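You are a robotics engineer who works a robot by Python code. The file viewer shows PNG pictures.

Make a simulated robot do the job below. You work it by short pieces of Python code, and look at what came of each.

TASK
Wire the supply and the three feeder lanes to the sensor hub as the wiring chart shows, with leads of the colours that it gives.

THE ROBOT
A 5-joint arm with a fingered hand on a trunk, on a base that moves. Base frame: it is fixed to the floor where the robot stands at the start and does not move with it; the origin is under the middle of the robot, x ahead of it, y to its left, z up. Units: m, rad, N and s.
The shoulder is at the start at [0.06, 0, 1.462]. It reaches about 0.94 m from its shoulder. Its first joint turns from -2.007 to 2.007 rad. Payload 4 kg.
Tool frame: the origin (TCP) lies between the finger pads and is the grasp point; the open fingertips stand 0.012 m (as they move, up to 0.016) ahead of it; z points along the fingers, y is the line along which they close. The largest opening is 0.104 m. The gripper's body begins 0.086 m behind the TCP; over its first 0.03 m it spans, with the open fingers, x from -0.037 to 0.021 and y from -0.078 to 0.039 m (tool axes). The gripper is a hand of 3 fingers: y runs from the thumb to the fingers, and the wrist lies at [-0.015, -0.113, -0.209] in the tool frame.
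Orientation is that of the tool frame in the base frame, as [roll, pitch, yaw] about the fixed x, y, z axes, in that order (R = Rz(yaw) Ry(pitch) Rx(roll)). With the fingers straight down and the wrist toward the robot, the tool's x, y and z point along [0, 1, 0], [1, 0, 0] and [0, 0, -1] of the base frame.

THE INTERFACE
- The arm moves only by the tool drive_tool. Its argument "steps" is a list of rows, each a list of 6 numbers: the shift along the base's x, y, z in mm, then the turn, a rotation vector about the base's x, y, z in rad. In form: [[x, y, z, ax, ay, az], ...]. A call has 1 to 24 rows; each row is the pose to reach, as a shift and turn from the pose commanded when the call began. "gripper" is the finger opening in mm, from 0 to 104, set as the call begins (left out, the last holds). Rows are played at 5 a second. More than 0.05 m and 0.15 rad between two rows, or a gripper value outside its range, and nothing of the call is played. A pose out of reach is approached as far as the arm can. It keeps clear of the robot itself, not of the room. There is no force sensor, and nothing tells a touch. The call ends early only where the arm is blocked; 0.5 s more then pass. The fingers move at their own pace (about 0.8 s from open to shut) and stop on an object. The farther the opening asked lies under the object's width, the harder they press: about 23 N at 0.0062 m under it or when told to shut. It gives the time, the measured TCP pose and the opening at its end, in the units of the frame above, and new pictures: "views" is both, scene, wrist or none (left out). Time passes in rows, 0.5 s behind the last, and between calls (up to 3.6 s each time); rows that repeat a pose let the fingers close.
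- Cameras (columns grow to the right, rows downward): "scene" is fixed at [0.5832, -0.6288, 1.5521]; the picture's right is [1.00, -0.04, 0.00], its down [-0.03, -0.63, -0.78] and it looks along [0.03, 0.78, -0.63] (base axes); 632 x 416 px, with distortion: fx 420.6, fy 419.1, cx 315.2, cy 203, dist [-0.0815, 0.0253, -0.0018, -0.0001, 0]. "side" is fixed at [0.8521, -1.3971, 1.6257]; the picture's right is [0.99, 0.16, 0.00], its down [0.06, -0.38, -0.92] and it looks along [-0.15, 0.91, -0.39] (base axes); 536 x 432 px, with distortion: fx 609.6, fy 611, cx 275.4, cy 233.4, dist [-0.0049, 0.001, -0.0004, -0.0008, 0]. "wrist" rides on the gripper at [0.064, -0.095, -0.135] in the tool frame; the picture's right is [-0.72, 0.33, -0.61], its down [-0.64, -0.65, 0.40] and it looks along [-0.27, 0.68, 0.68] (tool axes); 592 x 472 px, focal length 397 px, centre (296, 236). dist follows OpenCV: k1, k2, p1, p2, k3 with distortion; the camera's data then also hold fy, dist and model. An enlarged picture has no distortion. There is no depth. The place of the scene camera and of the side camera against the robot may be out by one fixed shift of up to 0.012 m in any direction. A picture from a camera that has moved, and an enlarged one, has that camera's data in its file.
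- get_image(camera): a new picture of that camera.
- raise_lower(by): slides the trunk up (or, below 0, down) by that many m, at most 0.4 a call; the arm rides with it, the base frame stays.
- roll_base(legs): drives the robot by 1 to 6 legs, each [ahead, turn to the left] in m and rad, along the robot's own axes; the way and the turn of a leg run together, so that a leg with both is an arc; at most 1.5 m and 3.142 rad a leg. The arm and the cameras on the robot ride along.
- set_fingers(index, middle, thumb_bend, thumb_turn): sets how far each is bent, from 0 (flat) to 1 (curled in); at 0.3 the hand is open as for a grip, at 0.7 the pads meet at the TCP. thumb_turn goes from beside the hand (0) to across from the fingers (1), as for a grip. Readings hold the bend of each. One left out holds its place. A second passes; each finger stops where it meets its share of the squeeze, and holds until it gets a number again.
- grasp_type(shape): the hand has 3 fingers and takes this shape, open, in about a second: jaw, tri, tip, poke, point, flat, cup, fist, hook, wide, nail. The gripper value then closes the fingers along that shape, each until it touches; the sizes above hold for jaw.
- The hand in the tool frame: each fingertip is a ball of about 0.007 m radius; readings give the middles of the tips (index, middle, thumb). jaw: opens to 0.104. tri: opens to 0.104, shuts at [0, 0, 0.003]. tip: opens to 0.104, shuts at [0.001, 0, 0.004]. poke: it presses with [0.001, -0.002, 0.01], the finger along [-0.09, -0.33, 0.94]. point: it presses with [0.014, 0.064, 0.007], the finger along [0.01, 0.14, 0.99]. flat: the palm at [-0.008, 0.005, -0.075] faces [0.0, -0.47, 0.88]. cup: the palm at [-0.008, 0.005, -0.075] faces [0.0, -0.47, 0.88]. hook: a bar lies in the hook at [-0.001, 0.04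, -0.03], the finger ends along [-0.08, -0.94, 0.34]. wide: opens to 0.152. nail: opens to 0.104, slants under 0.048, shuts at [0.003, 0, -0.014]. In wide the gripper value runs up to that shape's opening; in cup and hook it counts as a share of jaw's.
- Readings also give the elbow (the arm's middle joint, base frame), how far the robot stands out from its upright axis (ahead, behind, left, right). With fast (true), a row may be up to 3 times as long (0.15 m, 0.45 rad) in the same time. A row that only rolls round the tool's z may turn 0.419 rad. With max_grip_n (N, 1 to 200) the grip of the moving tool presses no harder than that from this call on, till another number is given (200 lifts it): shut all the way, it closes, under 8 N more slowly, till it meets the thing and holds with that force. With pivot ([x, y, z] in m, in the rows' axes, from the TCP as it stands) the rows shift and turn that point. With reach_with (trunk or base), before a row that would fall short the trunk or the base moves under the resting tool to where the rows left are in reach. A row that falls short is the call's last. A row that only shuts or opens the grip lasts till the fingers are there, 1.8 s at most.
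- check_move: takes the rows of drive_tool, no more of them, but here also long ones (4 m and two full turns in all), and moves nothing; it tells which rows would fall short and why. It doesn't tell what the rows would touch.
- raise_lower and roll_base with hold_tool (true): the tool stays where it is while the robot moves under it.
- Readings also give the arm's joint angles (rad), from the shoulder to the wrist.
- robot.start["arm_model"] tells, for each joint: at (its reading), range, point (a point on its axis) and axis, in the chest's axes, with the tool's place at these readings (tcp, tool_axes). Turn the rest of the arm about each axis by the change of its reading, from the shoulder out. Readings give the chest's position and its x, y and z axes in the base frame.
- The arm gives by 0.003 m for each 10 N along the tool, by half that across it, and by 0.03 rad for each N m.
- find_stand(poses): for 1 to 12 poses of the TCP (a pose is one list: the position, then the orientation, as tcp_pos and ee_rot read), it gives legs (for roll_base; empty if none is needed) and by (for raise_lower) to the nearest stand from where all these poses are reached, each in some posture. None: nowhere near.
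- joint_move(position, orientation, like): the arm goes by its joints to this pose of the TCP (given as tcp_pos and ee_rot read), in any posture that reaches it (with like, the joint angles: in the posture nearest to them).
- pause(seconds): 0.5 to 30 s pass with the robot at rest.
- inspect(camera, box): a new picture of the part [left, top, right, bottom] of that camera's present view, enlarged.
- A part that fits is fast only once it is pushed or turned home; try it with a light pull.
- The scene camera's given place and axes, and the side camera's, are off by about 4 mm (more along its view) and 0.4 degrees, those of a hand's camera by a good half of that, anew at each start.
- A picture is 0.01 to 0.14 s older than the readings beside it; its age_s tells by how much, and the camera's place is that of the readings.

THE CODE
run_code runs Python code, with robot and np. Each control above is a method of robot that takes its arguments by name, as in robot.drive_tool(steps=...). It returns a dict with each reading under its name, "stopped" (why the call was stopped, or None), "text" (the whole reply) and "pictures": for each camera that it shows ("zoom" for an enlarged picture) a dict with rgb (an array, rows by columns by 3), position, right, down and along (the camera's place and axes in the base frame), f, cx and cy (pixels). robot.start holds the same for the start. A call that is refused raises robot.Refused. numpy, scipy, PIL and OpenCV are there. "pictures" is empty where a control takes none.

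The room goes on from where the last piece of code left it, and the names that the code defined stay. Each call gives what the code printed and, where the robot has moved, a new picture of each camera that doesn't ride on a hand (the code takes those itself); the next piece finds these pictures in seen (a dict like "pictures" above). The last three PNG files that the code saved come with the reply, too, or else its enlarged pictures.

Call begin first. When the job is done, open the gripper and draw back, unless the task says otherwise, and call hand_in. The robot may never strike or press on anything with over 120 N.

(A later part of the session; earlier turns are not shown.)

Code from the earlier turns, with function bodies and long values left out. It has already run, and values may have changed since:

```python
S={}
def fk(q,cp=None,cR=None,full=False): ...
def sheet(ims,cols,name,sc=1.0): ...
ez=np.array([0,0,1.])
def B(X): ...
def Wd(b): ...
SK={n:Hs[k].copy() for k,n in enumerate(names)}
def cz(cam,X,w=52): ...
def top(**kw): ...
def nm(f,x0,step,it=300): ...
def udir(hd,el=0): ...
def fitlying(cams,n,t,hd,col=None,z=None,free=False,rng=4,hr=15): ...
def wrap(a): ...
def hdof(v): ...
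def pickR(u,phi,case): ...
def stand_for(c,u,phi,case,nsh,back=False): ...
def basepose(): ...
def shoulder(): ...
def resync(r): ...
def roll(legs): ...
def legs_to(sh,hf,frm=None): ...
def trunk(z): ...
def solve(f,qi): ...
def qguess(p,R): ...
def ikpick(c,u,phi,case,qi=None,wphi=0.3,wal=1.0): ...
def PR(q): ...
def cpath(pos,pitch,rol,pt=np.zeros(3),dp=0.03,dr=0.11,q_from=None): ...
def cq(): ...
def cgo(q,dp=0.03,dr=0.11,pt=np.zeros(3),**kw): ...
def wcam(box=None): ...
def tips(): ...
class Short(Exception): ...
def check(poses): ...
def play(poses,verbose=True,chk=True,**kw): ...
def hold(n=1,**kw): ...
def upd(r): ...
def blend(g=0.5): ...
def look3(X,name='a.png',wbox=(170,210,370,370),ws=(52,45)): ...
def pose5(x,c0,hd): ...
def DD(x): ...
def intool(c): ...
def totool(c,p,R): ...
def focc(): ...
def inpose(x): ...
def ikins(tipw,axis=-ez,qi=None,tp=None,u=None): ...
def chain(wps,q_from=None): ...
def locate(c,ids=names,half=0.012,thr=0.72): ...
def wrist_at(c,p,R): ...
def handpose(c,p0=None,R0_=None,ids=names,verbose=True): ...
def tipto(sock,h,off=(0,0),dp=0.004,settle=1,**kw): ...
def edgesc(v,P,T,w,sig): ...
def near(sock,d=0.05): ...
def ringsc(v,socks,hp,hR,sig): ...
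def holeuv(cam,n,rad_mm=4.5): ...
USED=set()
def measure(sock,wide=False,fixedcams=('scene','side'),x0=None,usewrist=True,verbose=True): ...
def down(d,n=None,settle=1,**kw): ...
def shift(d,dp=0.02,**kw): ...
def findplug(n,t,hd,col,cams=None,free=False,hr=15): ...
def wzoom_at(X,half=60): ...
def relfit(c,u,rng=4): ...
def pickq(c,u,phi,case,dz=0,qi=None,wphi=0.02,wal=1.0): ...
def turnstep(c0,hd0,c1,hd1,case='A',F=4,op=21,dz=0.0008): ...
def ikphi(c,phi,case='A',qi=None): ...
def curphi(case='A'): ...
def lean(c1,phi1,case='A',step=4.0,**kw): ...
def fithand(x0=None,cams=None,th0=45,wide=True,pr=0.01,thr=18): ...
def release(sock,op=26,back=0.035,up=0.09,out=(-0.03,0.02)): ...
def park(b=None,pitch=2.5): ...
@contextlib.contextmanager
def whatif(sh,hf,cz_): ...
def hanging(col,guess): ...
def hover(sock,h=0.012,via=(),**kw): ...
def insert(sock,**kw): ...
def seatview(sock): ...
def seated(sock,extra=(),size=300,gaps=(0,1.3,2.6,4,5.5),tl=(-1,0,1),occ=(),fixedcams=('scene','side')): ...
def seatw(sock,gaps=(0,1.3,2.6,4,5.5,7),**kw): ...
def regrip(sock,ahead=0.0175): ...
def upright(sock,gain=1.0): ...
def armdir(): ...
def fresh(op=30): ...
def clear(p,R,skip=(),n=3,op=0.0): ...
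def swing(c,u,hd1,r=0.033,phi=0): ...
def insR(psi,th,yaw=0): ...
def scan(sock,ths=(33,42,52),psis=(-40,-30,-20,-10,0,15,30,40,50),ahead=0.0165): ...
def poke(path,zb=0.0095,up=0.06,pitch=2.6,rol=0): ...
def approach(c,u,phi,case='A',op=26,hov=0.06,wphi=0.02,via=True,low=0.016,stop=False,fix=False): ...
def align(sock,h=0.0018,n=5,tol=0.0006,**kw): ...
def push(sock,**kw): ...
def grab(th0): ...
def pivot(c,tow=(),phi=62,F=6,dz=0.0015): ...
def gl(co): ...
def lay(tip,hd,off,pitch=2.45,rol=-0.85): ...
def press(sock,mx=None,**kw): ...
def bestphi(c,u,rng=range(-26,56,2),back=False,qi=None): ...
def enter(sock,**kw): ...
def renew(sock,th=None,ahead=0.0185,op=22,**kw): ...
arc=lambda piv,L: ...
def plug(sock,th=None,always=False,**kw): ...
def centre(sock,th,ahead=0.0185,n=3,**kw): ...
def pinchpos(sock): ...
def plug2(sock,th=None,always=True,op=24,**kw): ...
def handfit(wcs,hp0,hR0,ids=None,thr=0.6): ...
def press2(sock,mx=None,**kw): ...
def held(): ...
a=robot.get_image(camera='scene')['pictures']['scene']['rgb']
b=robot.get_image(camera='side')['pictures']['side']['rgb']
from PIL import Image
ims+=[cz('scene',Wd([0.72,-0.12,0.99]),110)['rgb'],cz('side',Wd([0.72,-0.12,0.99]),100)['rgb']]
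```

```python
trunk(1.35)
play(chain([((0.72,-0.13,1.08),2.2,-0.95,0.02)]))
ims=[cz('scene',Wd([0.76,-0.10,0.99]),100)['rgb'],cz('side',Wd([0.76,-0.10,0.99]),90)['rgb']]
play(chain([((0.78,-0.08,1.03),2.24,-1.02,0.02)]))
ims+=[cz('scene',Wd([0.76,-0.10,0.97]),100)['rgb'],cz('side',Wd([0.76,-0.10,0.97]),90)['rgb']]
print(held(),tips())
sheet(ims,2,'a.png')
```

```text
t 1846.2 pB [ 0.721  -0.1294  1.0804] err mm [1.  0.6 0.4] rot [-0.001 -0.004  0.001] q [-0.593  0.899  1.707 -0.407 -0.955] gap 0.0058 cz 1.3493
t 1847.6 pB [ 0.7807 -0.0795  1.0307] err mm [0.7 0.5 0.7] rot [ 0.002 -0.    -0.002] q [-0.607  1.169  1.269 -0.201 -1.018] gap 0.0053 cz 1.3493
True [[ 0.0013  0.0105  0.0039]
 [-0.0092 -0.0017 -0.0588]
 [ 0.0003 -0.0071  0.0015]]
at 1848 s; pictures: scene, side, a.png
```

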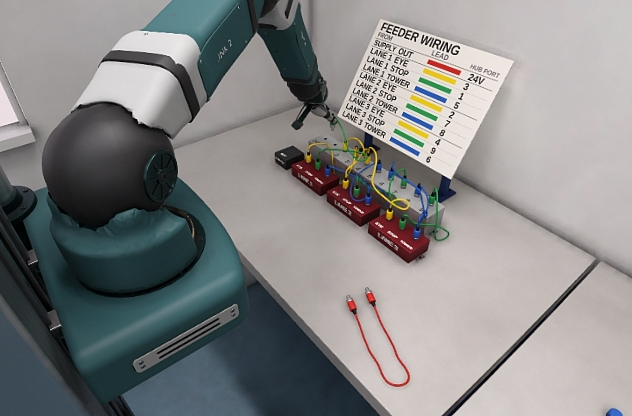

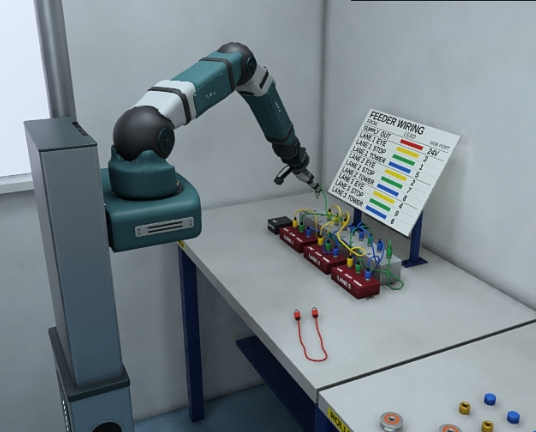

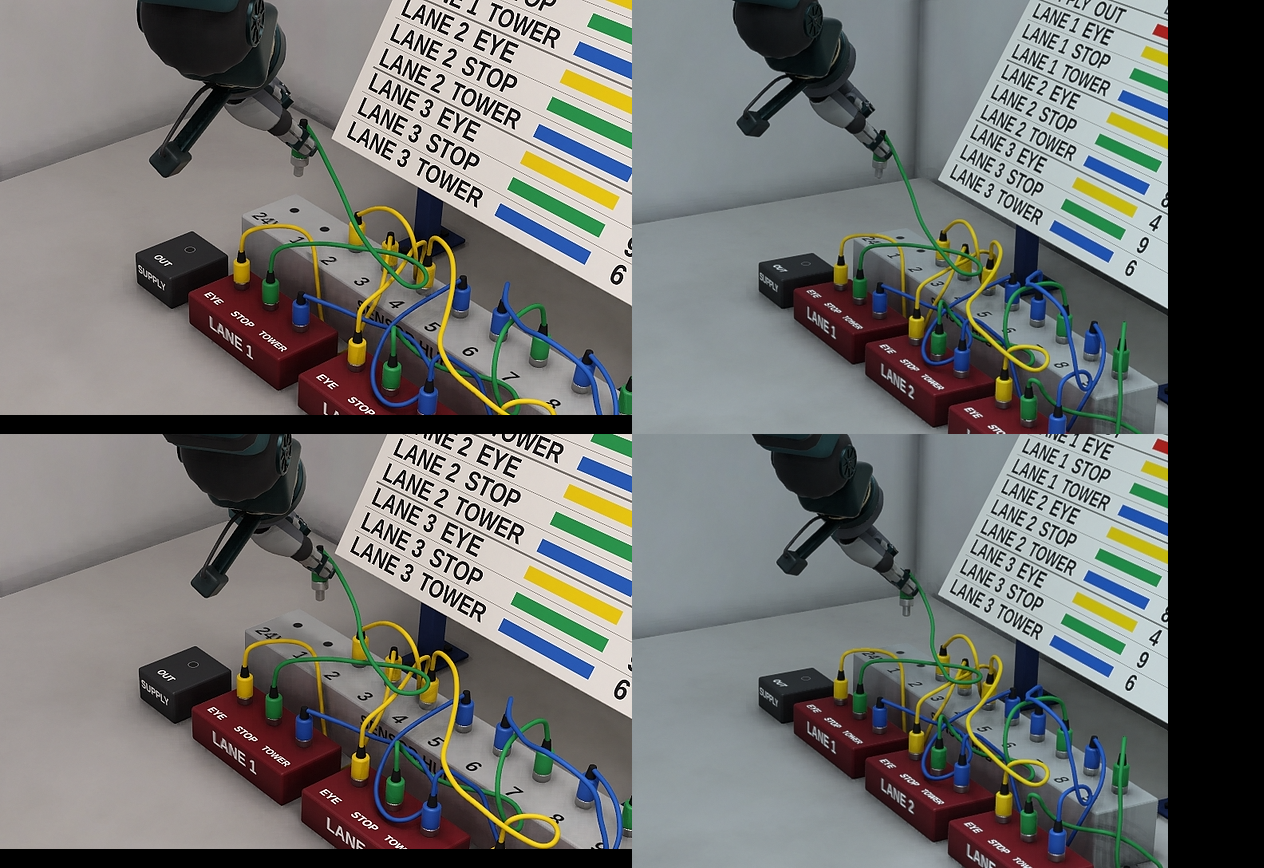

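```python
S['bias']=Wd([0.0015,0.0025,0.001])
im=hover('1')
print(S['q'])
sheet(im+[wcam()['rgb']],4,'a.png')
```

```text
in hand: ahead 17.9 side 0.4 y -1.2 theta 34.8 yaw -8.4 score 0.21 gap 0.0056
 holes 3 [('1', 0.92, 0.1), ('24V', 0.97, 0.05), ('1', 0.9, 0.05)] sd [0.53 0.21 0.34]
ahead 18.2 side 1.4 y -1.5 th 43.9 yaw -10.9 scores [0.27 0.25 0.34] hand-cmd [1.8 3.3 0. ] | TIP [-5.73  1.54 10.15] tilt [-9.   0.9] gap 0.0044
[-0.6    1.447  0.911 -0.192 -0.754]
at 1850 s; pictures: scene, side
```

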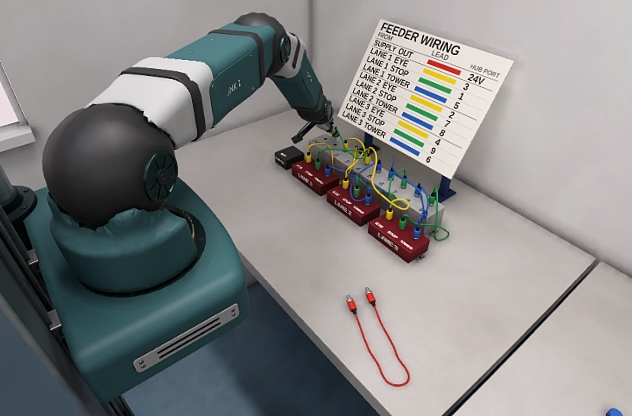

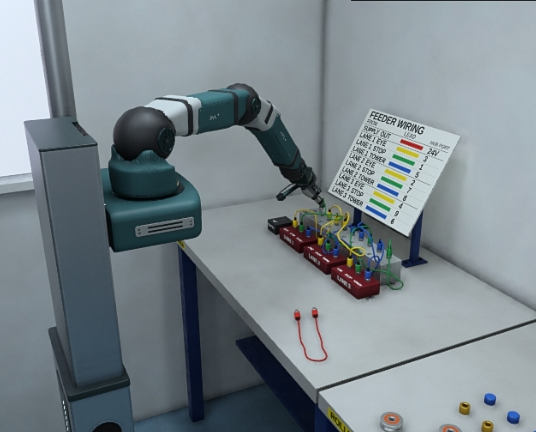

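```python
sheet(im,3,'a.png'); Image.fromarray(wcam()['rgb']).save('b.png'); print(tips())
```

```text
[[ 0.0017  0.0087  0.0037]
 [-0.0087 -0.0031 -0.0584]
 [-0.0022 -0.0066  0.0038]]
at 1850 s; pictures: a.png, b.png
```

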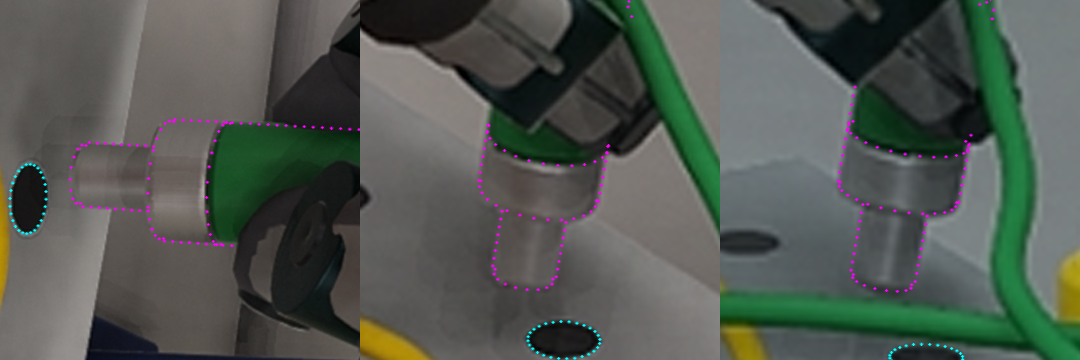

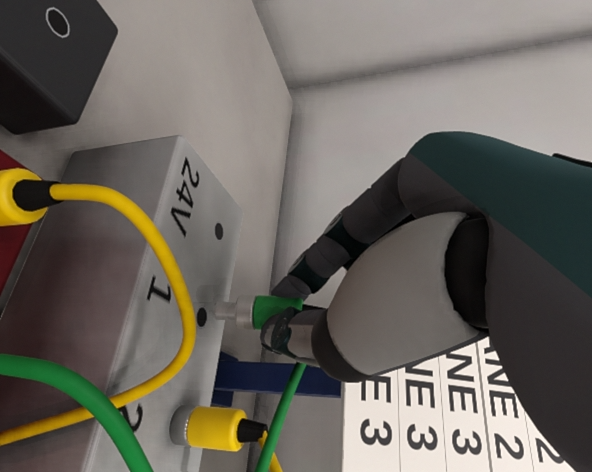

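```python
ok,im=align('1')
print(ok,S['q'],tips()[[0,2]])
sheet(im,3,'a.png')
```

```text
holes 2 [('1', 0.87, 0.07), ('1', 0.84, 0.07)] sd [1.32 0.48 0.56]
ahead 18.3 side 1.6 y -1.2 th 44.5 yaw -12.6 scores [0.26 0.22 0.29] hand-cmd [2.2 2.9 0.5] | TIP [-0.41 -0.91  2.21] tilt [-1.2 -1.6] gap 0.0044
  hole fit rejected [-2.2 -3.2  2.8  1.4  1.4  0.7]
 holes 0 [] sd [1.5 1.5 1.5]
ahead 18.6 side 0.6 y -0.3 th 43.9 yaw -12.5 scores [0.3  0.19 0.27] hand-cmd [2.  3.7 1.2] | TIP [1.51 1.1  2.49] tilt [ 0.7 -0.1] gap 0.0044
  hole fit rejected [-1.4 -4.   1.7  0.3  0.6  1.1]
 holes 0 [] sd [1.5 1.5 1.5]
ahead 18.6 side 0.8 y -0.5 th 43.9 yaw -12.4 scores [0.3  0.19 0.28] hand-cmd [2.  3.2 0.7] | TIP [-0.29 -0.45  1.45] tilt [ 0.  -0.1] gap 0.0044
True [-0.602  1.471  0.991 -0.443 -0.853] [[ 0.0017  0.0087  0.0037]
 [-0.0022 -0.0066  0.0038]]
at 1855 s; pictures: scene, side, a.png
```

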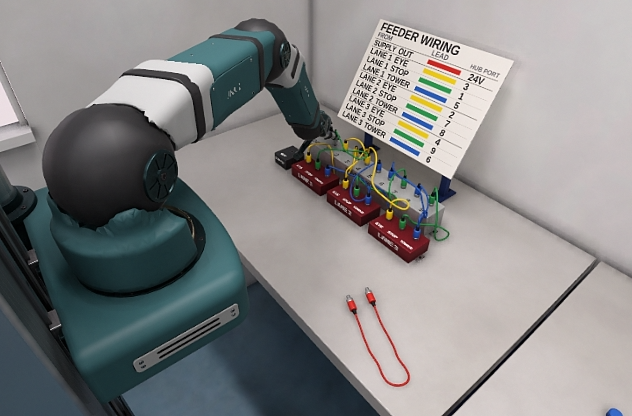

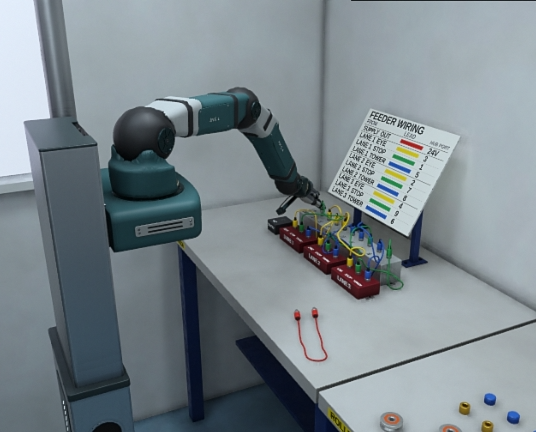

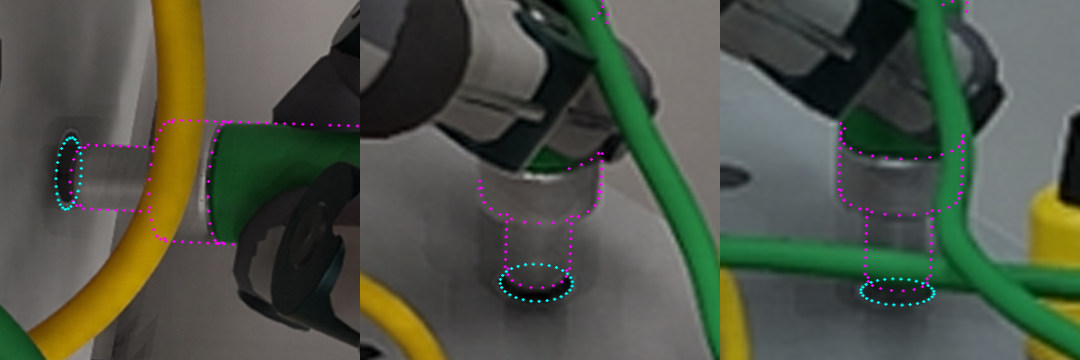

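```python
print('cam',B(S['p']+S['R']@[0.064,-0.095,-0.135]),'wrist',B(S['p']+S['R']@[-0.015,-0.113,-0.209]))
print(clear(S['p']-0.02*ez,S['R'],op=0.01))
sheet([cz('scene',Wd([0.72,-0.06,0.97]),90)['rgb'],cz('side',Wd([0.72,-0.06,0.97]),80)['rgb']],2,'a.png')
```

```text
cam [ 0.6481 -0.1133  0.9905] wrist [ 0.6413 -0.1534  1.0925]
[(-1, 'ttip', 'hub'), (6, 'ttip', '2'), (39, 'tbase', '1S')]
at 1855 s; pictures: a.png
```

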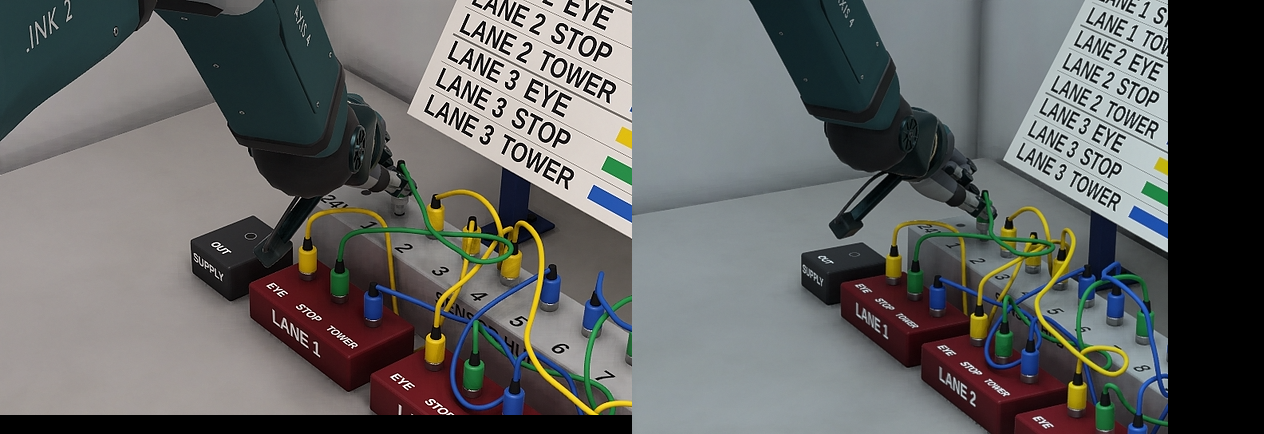

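```python
ok,im=enter('1')
print(ok,S['q'],tips()[[0,2]])
sheet(im,3,'a.png')
```

```text
1 collar gap mm 9.56 tilt 2.3 0.8 off -0.0 -0.2 score 0.20
 holes 2 hand-cmd [1.4 2.8 2.5] tips [[2.0, 10.2, 3.8], [-2.2, -6.6, 3.8]]
1 collar gap mm 6.06 tilt 1.9 -4.1 off -0.3 0.0 score 0.22
 holes 2 hand-cmd [1.4 5.  1.4] tips [[1.1, 9.7, 4.7], [-4.5, -5.0, 1.2]]
True [-0.604  1.501  0.963 -0.45  -0.85 ] [[ 0.0011  0.0097  0.0047]
 [-0.0045 -0.005   0.0012]]
at 1858 s; pictures: scene, side, a.png
```

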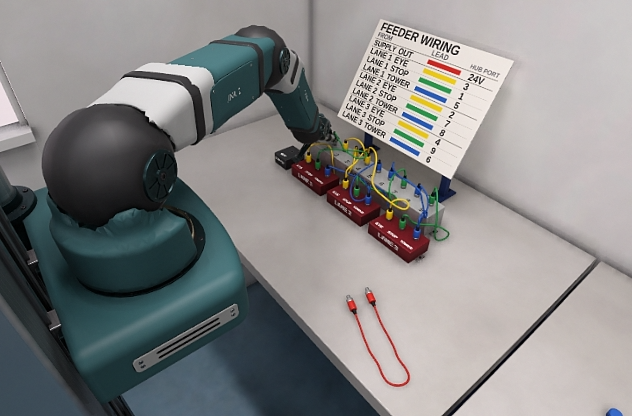

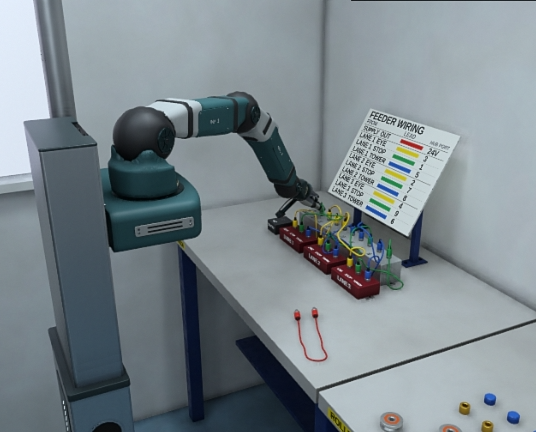

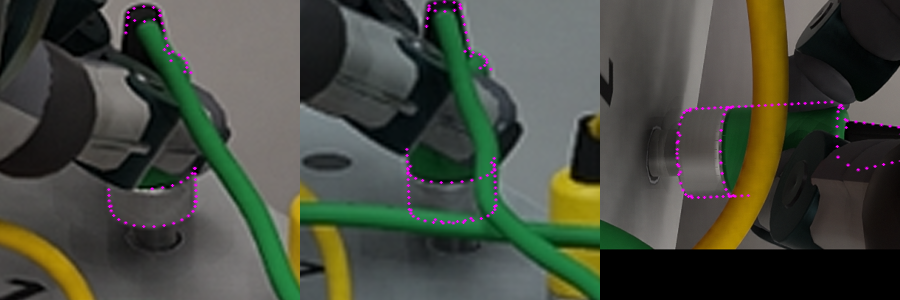

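```python
shift(0.001*ez,dp=0.002,verbose=False); hold(2,gripper=24); im=seatw('1',gaps=(4,5.5,7,8.5))
print(S['q']); sheet(im,3,'a.png')
```

```text
1 collar gap mm 6.57 tilt 1.8 1.6 off -0.0 0.0 score 0.24
 holes 2 hand-cmd [1.4 2.4 0.7] tips [[-0.3, 19.8, 4.4], [0.2, -20.1, 4.0]]
[-0.602  1.499  0.965 -0.449 -0.852]
at 1860 s; pictures: scene, side, a.png
```

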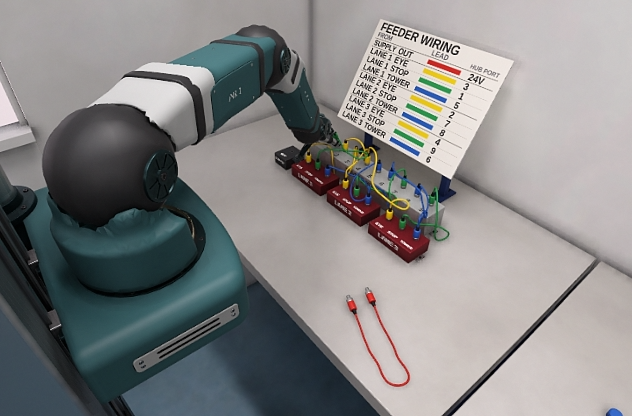

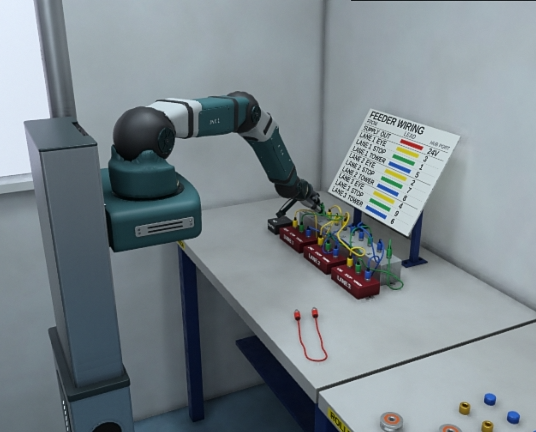

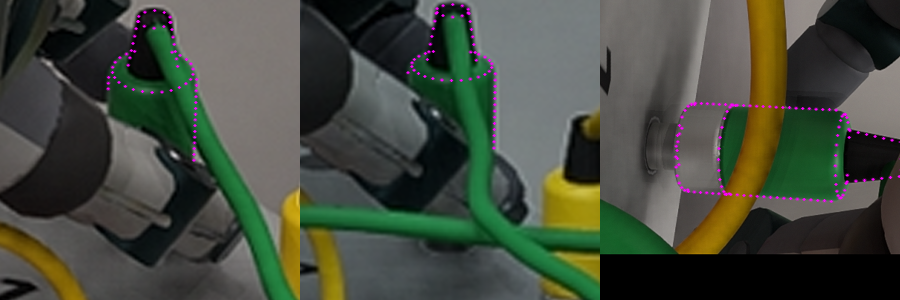

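```python
im=centre('1',45,ahead=0.019,n=2)
print(S['q'],clear(S['p'],S['R'],op=0.012))
sheet(im,3,'a.png')
```

```text
centre err [0.6 2.4 3.3]
1 collar gap mm 6.12 tilt 0.3 0.2 off 0.2 -0.0 score 0.20
 holes 2 hand-cmd [1.6 3.8 1.1] tips [[-0.3, 19.8, 4.4], [0.2, -20.1, 4.0]]
  centre err [ 0.7 -0.8 -0.8]
1 collar gap mm 6.57 tilt 1.5 1.1 off 0.0 -0.1 score 0.20
 holes 2 hand-cmd [1.4 3.7 0.8] tips [[-0.3, 19.8, 4.4], [0.2, -20.1, 4.0]]
[-0.611  1.491  0.874 -0.192 -1.028] [(5, 'ttip', '2'), (17, 'itip', 'hub'), (48, 'tip_', '3')]
at 1862 s; pictures: scene, side, a.png
```

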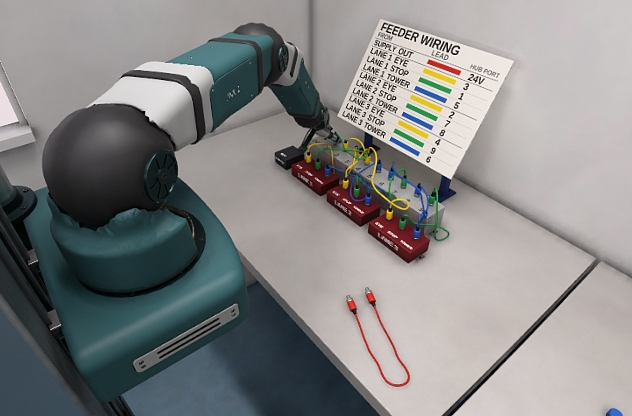

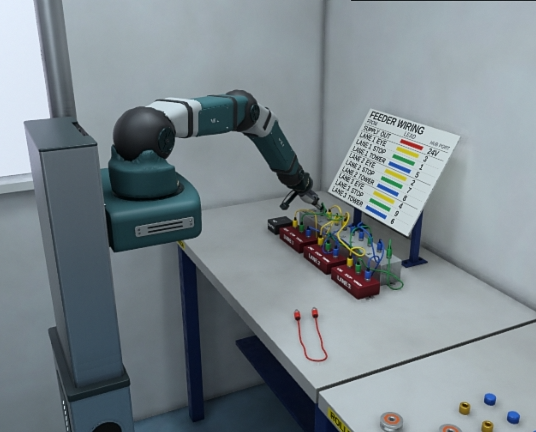

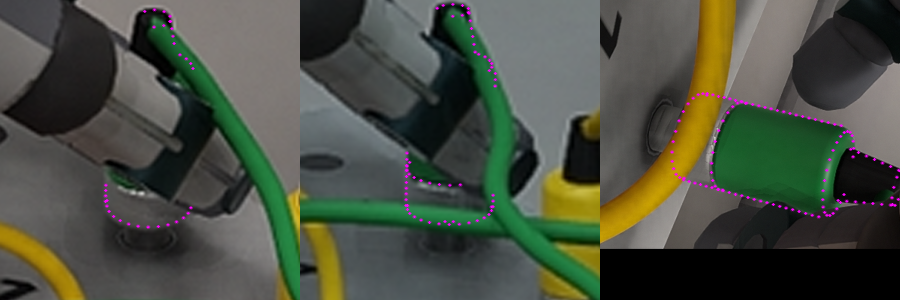

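```python
hold(3,gripper=0,max_grip_n=30); im=seatw('1',gaps=(4,5.5,7,8.5)); assert held(),'regrip failed'
ok,im2=press2('1'); print(ok,S['q'])
sheet(im+im2,3,'a.png')
```

```text
1 collar gap mm 6.19 tilt -1.4 -2.9 off -0.1 -0.3 score 0.22
 holes 2 hand-cmd [1.6 3.3 1.1] tips [[0.9, 12.0, 4.8], [-0.1, -9.8, 3.3]]
in hand: ahead 17.8 side 0.2 y -0.9 theta 40.4 yaw 1.2 score 0.27 gap 0.0048
  pinch-socket by holes [ 0.5  0.6 24.9] by plug [ 0.3  0.7 24.4] sep 21.8
1 collar gap mm 5.89 tilt 0.3 -1.4 off 0.2 -0.0 score 0.21
 holes 2 hand-cmd [1.9 3.7 3.8] tips [[0.9, 12.0, 4.8], [-0.4, -9.5, 2.6]]
in hand: ahead 17.2 side -0.0 y -0.9 theta 33.6 yaw 5.3 score 0.28 gap 0.0048
  pinch-socket by holes [ 0.2  0.5 23.3] by plug [-0.2  0.3 23.3] sep 21.5
1 collar gap mm 4.73 tilt 1.1 -0.3 off -0.1 -0.2 score 0.16
 holes 1 hand-cmd [2.5 3.3 6.2] tips [[0.0, 11.6, 5.3], [-0.4, -9.5, 2.6]]
in hand: ahead 13.6 side 0.9 y -1.1 theta 37.1 yaw 4.6 score 0.19 gap 0.0048
  pinch-socket by holes [ 0.7 -0.5 21.3] by plug [-0.  -0.2 18.6] sep 21.1
1 collar gap mm -0.60 tilt -2.0 -6.0 off 0.1 -0.1 score 0.18
 holes 0 hand-cmd [2.1 4.9 6.3] tips [[0.0, 11.6, 5.3], [-2.3, -9.9, 2.8]]
lag 6.0 total 13.5
True [-0.611  1.51   0.862 -0.202 -1.028]
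at 1869 s; pictures: scene, side, a.png
```

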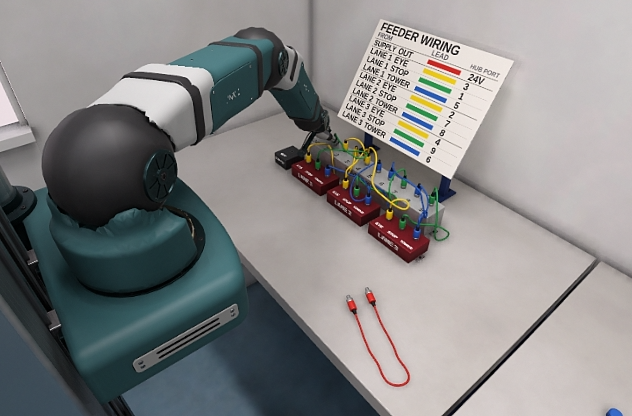

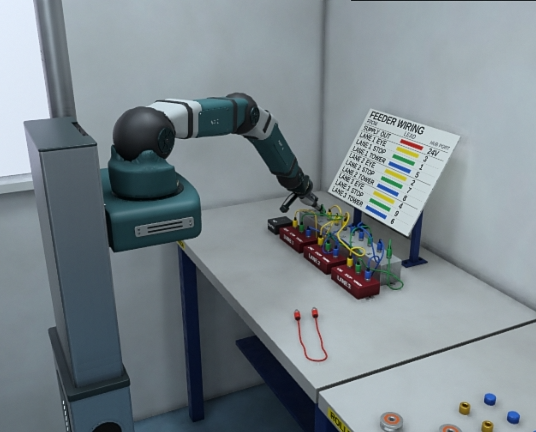

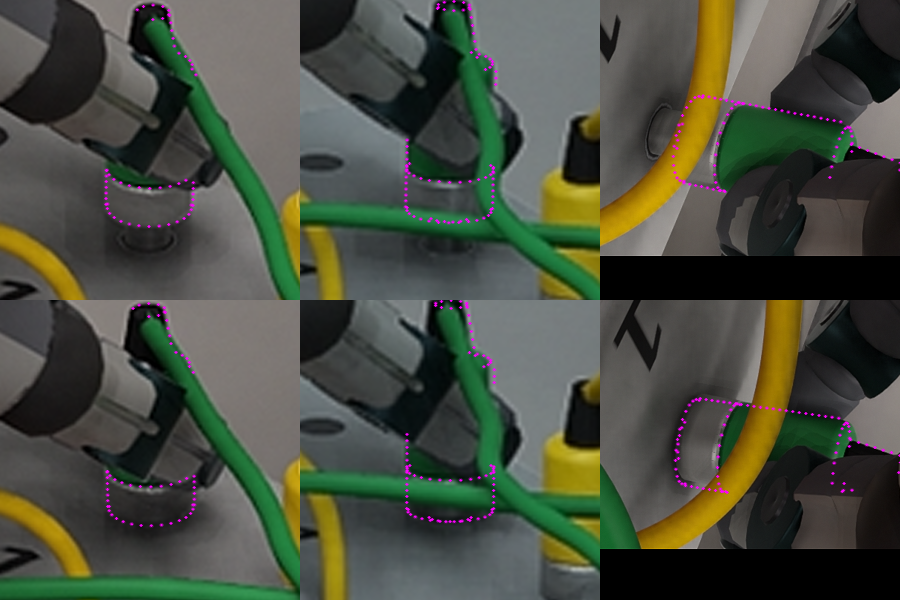

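```python
hold(2,gripper=22); USED.add('1'); im=seatw('1')
zt=S['Rc'][:,2]
shift(-0.035*zt+[0,0,.006],dp=0.012,verbose=False)
im+=seatw('1')
sheet(im,3,'a.png')
Image.fromarray(wcam()['rgb']).save('b.png')
```

```text
1 collar gap mm -0.89 tilt -0.6 -1.7 off -0.1 -0.0 score 0.19
 holes 0 hand-cmd [ 1.5  1.2 -0.4] tips [[0.2, 19.1, 3.6], [-0.4, -19.3, 3.2]]
1 collar gap mm 0.21 tilt 1.5 0.4 off -0.1 -0.2 score 0.38
 holes 3 hand-cmd [0.8 1.4 0.6] tips [[0.0, 18.6, 3.3], [-0.4, -19.3, 3.2]]
at 1871 s; pictures: scene, side, a.png, b.png
```

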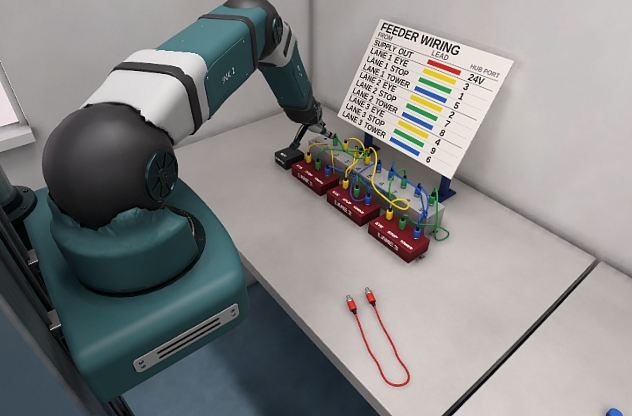

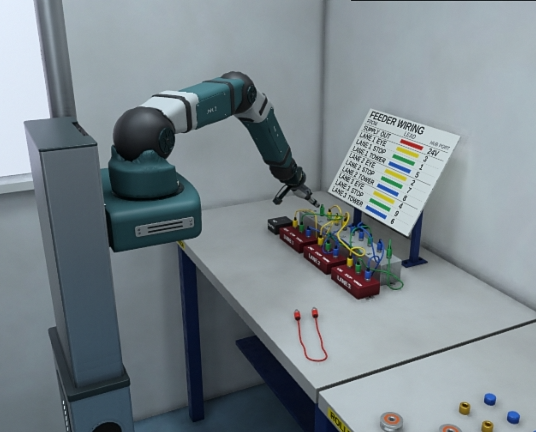

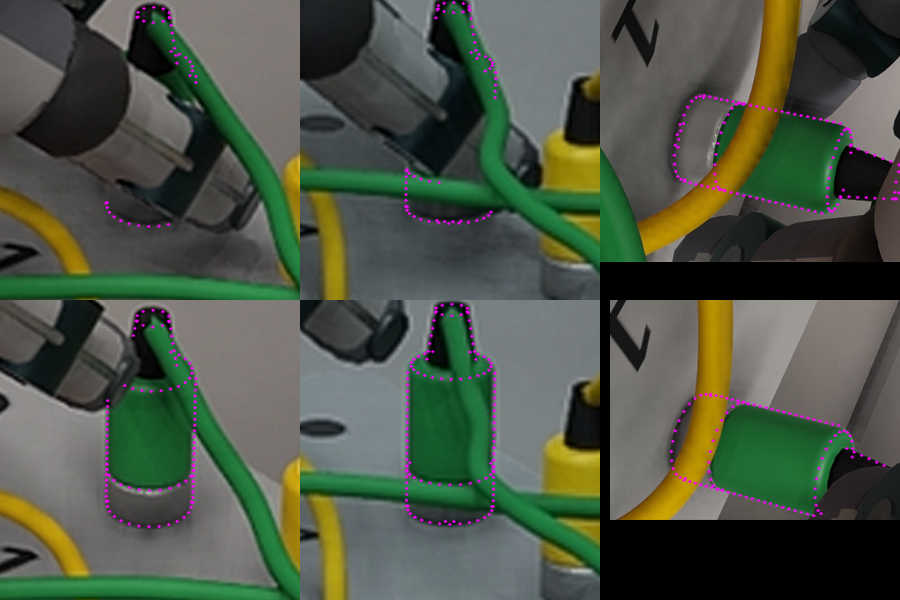

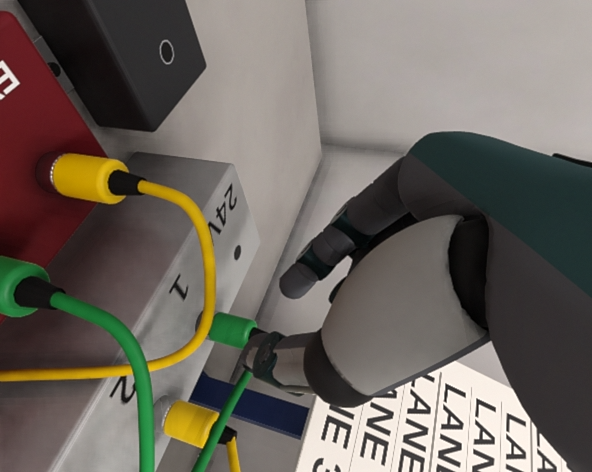

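```python
shift(Wd([-0.05,0.02,0.10]),dp=0.03)
park([0.55,-0.05,1.17])
T=top(n0=0.38,n1=0.88,t0=-0.75,t1=0.15,res=0.001)
Image.fromarray(T).save('a.png')
```

```text
t 1872.7 pB [ 0.7396 -0.028   1.0755] err mm [1.2 0.6 1. ] rot [-0.    -0.003  0.002] q [-0.695  1.058  1.389 -0.279 -1.033] gap 0.0225 cz 1.3489
at 1875 s; pictures: scene, side, a.png
```

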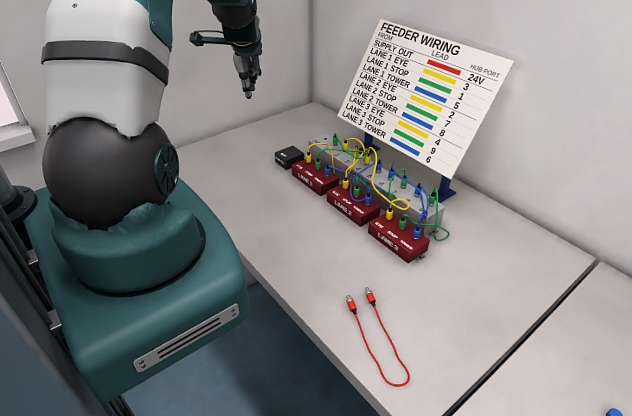

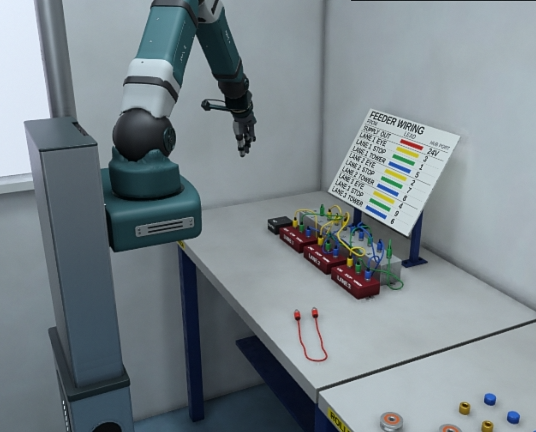

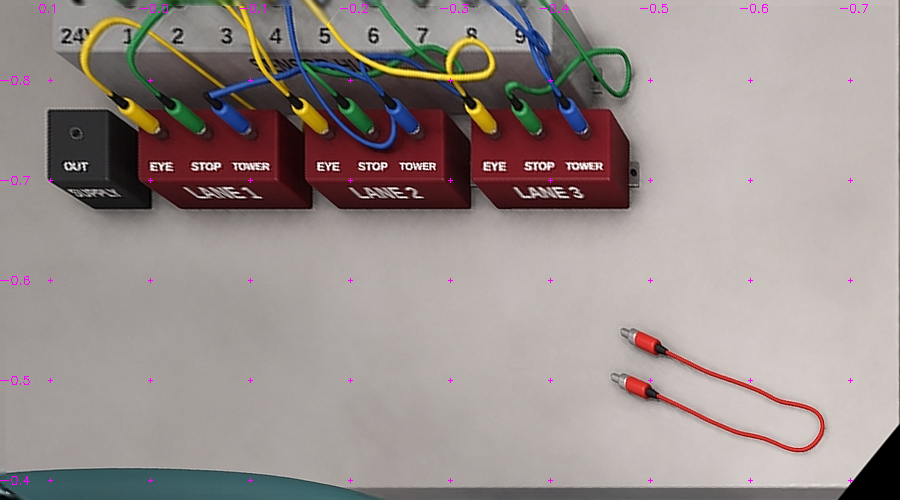

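```python
print('scene cam',B(np.array([0.5832,-0.6288,1.5521])),'base',basepose())
ra=findplug(0.54,-0.49,66,'r'); print(ra[:3] if len(ra)>2 else ra)
```

```text
scene cam [ 0.1053 -0.8511  1.5521] base [ 0.0915 -0.4887  0.0033]
plug centre [ 0.5374 -0.498   0.868 ] hd 65.0 el 0.0 score 0.55
(array([ 0.7271, -0.0897,  0.868 ]), array([-0.187 ,  0.9824,  0.    ]), [array([[[193, 183, 180],
        [193, 184, 180],
        [193, 186, 181],
        ...,
        [199, 191, 186],
        [199, 191, 187],
        [198, 191, 187]],

       [[192, 184, 181],
        [192, 184, 181],
        [194, 186, 182],
        ...,
        [199, 191, 186],
        [199, 191, 186],
        [199, 191, 186]],

       [[192, 184, 181],
        [192, 185, 181],
        [194, 186, 182],
        ...,
        [199, 190, 186],
        [199, 191, 186],
        [199, 191, 187]],

       ...,

       [[ 31,  29,  28],
        [ 35,  26,  24],
        [ 39,  22,  20],
        ...,
        [201, 194, 190],
        [202, 194, 189],
        [202, 194, 189]],

       [[ 31,  29,  29],
        [ 33,  26,  26],
        [ 35,  22,  20],
        ...,
        [201, 195, 190],
        [202, 195, 190],
        [202, 194, 190]],

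       [[ 30,  28,  29],
        [ 31,  25,  26],
        [ 32,  21,  21],
        ...,
        [202, 195, 191],
        [202, 195, 190],
        [202, 195, 190]]], shape=(300, 300, 3), dtype=uint8), array([[[164, 173, 176],
        [164, 173, 177],
        [164, 173, 177],
        ...,
        [168, 177, 181],
        [168, 178, 181],
        [168, 178, 182]],

       [[165, 174, 177],
        [165, 174, 177],
        [164, 173, 176],
        ...,
        [168, 178, 181],
        [168, 178, 181],
        [169, 179, 182]],

       [[165, 174, 177],
        [165, 174, 177],
        [164, 173, 176],
        ...,
        [168, 178, 181],
        [168, 178, 181],
        [169, 179, 182]],

       ...,

       [[166, 175, 180],
        [167, 176, 181],
        [167, 176, 181],
        ...,
        [175, 185, 190],
        [175, 185, 190],
        [176, 186, 191]],

       [[167, 176, 181],
        [167, 177, 182],
        [168, 177, 182],
        ...,
        [176, 186, 190],
        [176, 186, 190],
        [177, 187, 191]],

       [[167, 177, 182],
        [167, 177, 182],
        [168, 177, 182],
        ...,
        [176, 186, 190],
        [176, 186, 190],
        [177, 187, 191]]], shape=(300, 300, 3), dtype=uint8)])
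at 1875 s; pictures: 4101_zoom.png, 4102_zoom.png
```

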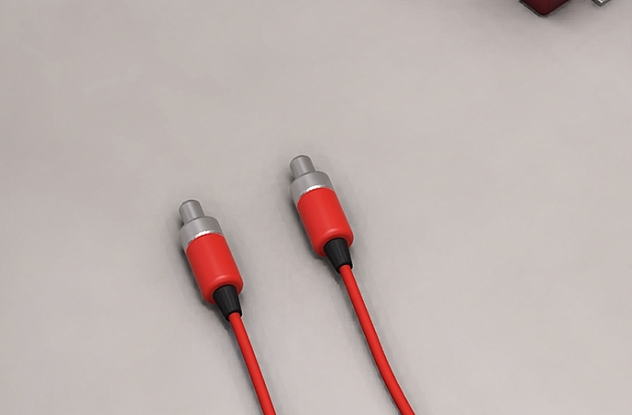

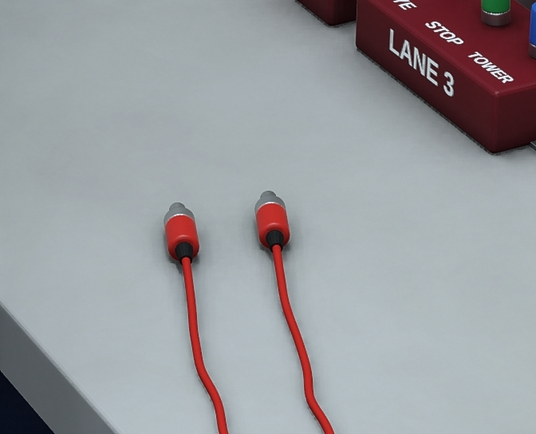

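```python
cA,uA=ra[0],ra[1]
trunk(1.42)
roll([[-0.11,0]])
S['bias']=np.array([0,0,0.0012])
fresh(26)
ph=bestphi(cA,uA,range(10,56,2))
for ph_,dn in ((ph,0),(ph+8,0),(45,0.03),(60,0.06)):
    q_=ikphi(cA+Wd([dn,0,0]),ph_,'A',ikpick(cA,uA,ph,'A',wphi=0.02)[0]); p_,R_=fk(q_)
    w_=B(p_+R_@[-0.015,-0.113,-0.209]); print(ph_,np.round(q_,2),'wrist',w_,np.hypot(*(w_[:2]-shoulder()[:2])),'hd',hdof(np.cross(ez,R_[:,1])),clear(p_,R_,op=0.012))
```

```text
base [-0.0176 -0.4895] hd 0.2 shoulder [ 0.045  -0.4915  1.4182]
best phi (np.float64(0.7141580596971171), 16, array([ 0.0786,  1.4406,  1.7494, -0.7441,  0.4443]), [(102, 'ipip', 'lane')])
16 [ 0.08  1.44  1.75 -0.74  0.44] wrist [ 0.4041 -0.5185  1.0682] 0.3619332415892594 hd 65.70034807791198 [(101, 'ipip', 'lane'), (147, 'ipip', '3T'), (169, 'ipip', '3S')]
24 [ 0.09  1.47  1.76 -0.85  0.64] wrist [ 0.3877 -0.5206  1.056 ] 0.345753159352228 hd 56.893672555317686 [(110, 'ipip', 'lane'), (156, 'ipip', '3T'), (179, 'itip', '3S')]
45 [ 0.09  1.62  1.65 -1.1   1.03] wrist [ 0.3717 -0.5212  1.0074] 0.3298768686653757 hd 41.75738278441643 [(93, 'itip', 'lane'), (138, 'itip', '3T'), (161, 'itip', '3S')]
60 [ 0.09  1.76  1.47 -1.25  1.24] wrist [ 0.3757 -0.5202  0.9609] 0.3337633529293722 hd 36.19781909922287 [(68, 'itip', 'lane'), (114, 'itip', '3T'), (141, 'itip', '3S')]
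at 1881 s; pictures: scene, side
```

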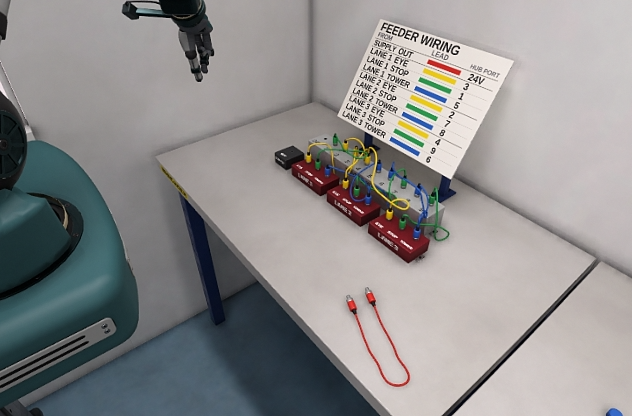

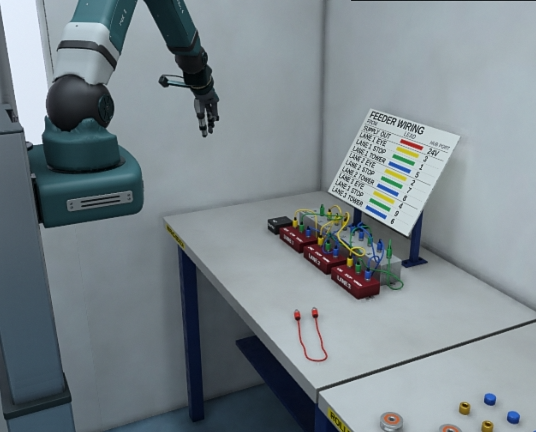

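```python
q_=ikphi(cA+[0,0,0.2],20,'A',ikpick(cA,uA,16,'A',wphi=0.02)[0]); p_,R_=fk(q_)
play(chain([((0.50,-0.27,1.17),2.5,0.2),(B(p_),*PR(q_))]),verbose=False)
cA,uA,im=approach(cA,uA,20,op=24,fix=True,via=False)
sheet([im,cz('scene',cA,60)['rgb'],cz('side',cA,50)['rgb']],3,'a.png')
```

```text
{'mis': -3.9}
 wrist sees offset [ 1.1 -0.8 -0.1] score 0.47
{'mis': -3.8} gap 0.0246 z err 2.6
at 1888 s; pictures: scene, side, a.png
```

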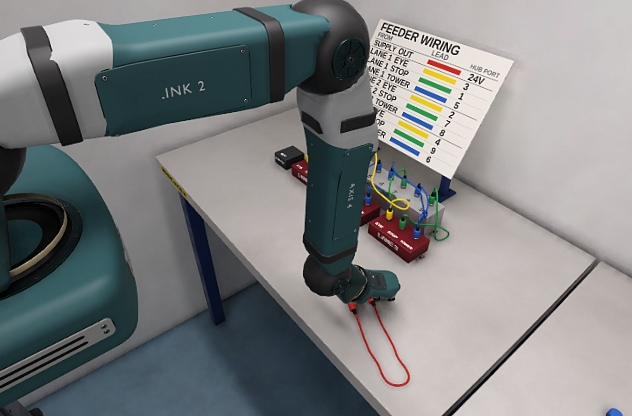

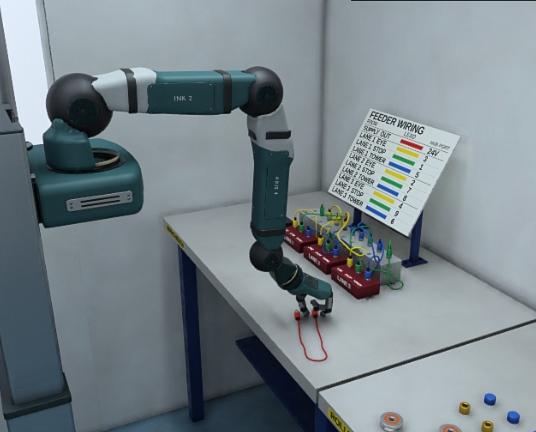

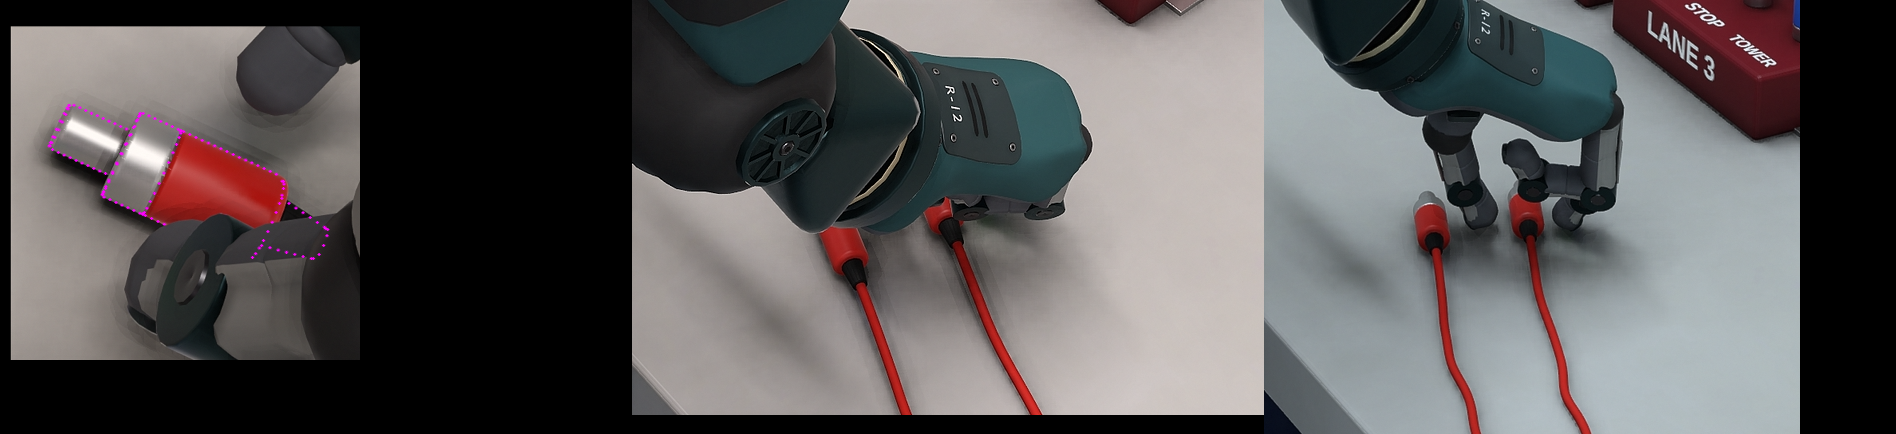

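```python
hold(4,gripper=0,max_grip_n=6); ims=fithand(th0=70,thr=6); assert held()
cc=cA+[0,0,0.0015-S['bias'][2]]
for d_,ph_ in [((0.02,0.015),36),((0.025,0.018),50),((0.02,0.012),58)]:
    cc=cc+Wd([d_[0],d_[1],0]); lean(cc,ph_,verbose=False)
ims+=fithand(th0=46,thr=14); print(tips()[[0,2]],held())
sheet(list(ims)+[cz('side',cc,50)['rgb']],3,'a.png')
```

```text
in hand: ahead 17.3 side -0.7 y -1.1 theta 66.8 yaw 0.5 score 0.39 gap 0.0088
in hand: ahead 16.7 side -0.8 y -1.7 theta 34.5 yaw -4.1 score 0.41 gap 0.0087
[[ 0.0013  0.0091  0.0028]
 [ 0.0009 -0.0108  0.003 ]] True
at 1894 s; pictures: scene, side, a.png
```

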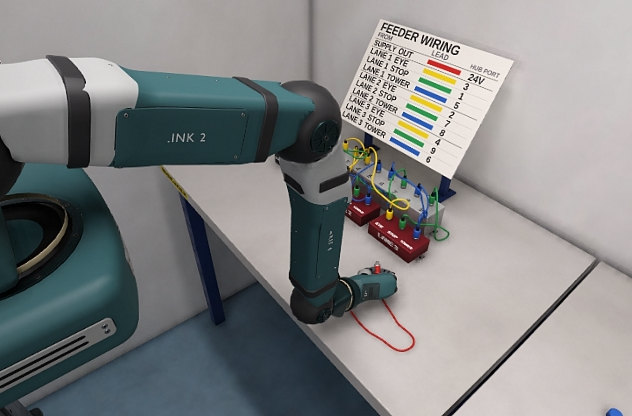

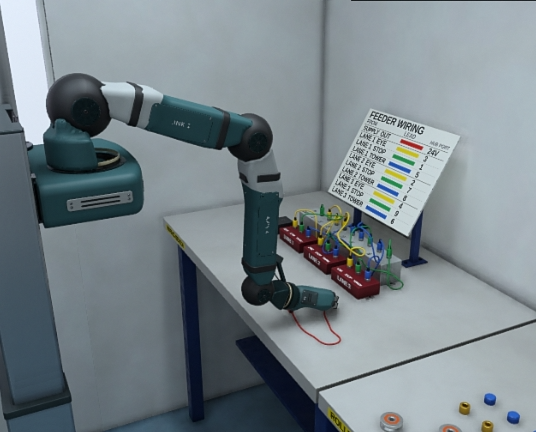

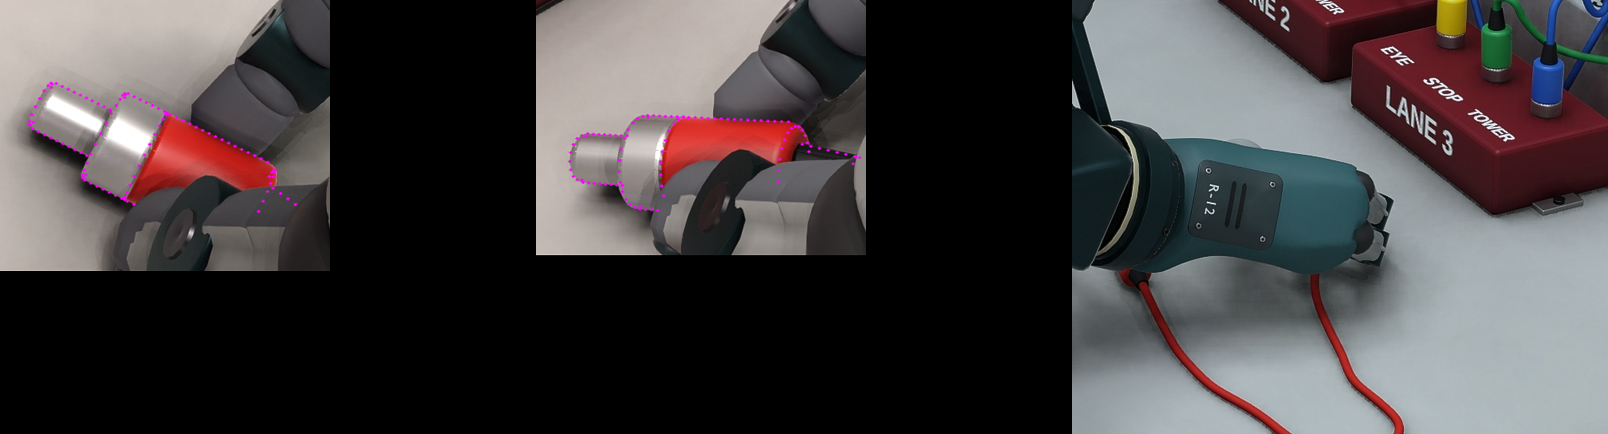

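```python
hold(3,gripper=0,max_grip_n=30); ims=fithand(th0=35,thr=10); print(tips()[[0,2]],held())
shift([0,0,0.03],dp=0.01); ims+=fithand(S['hx'],thr=9); print(tips()[[0,2]],held())
sheet(list(ims),2,'a.png')
```

```text
in hand: ahead 15.9 side -0.7 y -1.4 theta 35.1 yaw -4.9 score 0.41 gap 0.007
[[ 0.0026  0.0076  0.0051]
 [ 0.0021 -0.0098  0.002 ]] True
t 1896.4 pB [ 0.6    -0.4557  0.8992] err mm [-0.9  0.4 -0.6] rot [-0.004  0.    -0.001] q [ 0.009  1.649  1.576 -1.215  1.21 ] gap 0.0064 cz 1.4163
in hand: ahead 15.9 side -0.6 y -1.5 theta 36.3 yaw -5.9 score 0.39 gap 0.0064
[[ 0.0026  0.0076  0.0051]
 [ 0.0021 -0.0098  0.002 ]] True
at 1896 s; pictures: scene, side, a.png
```

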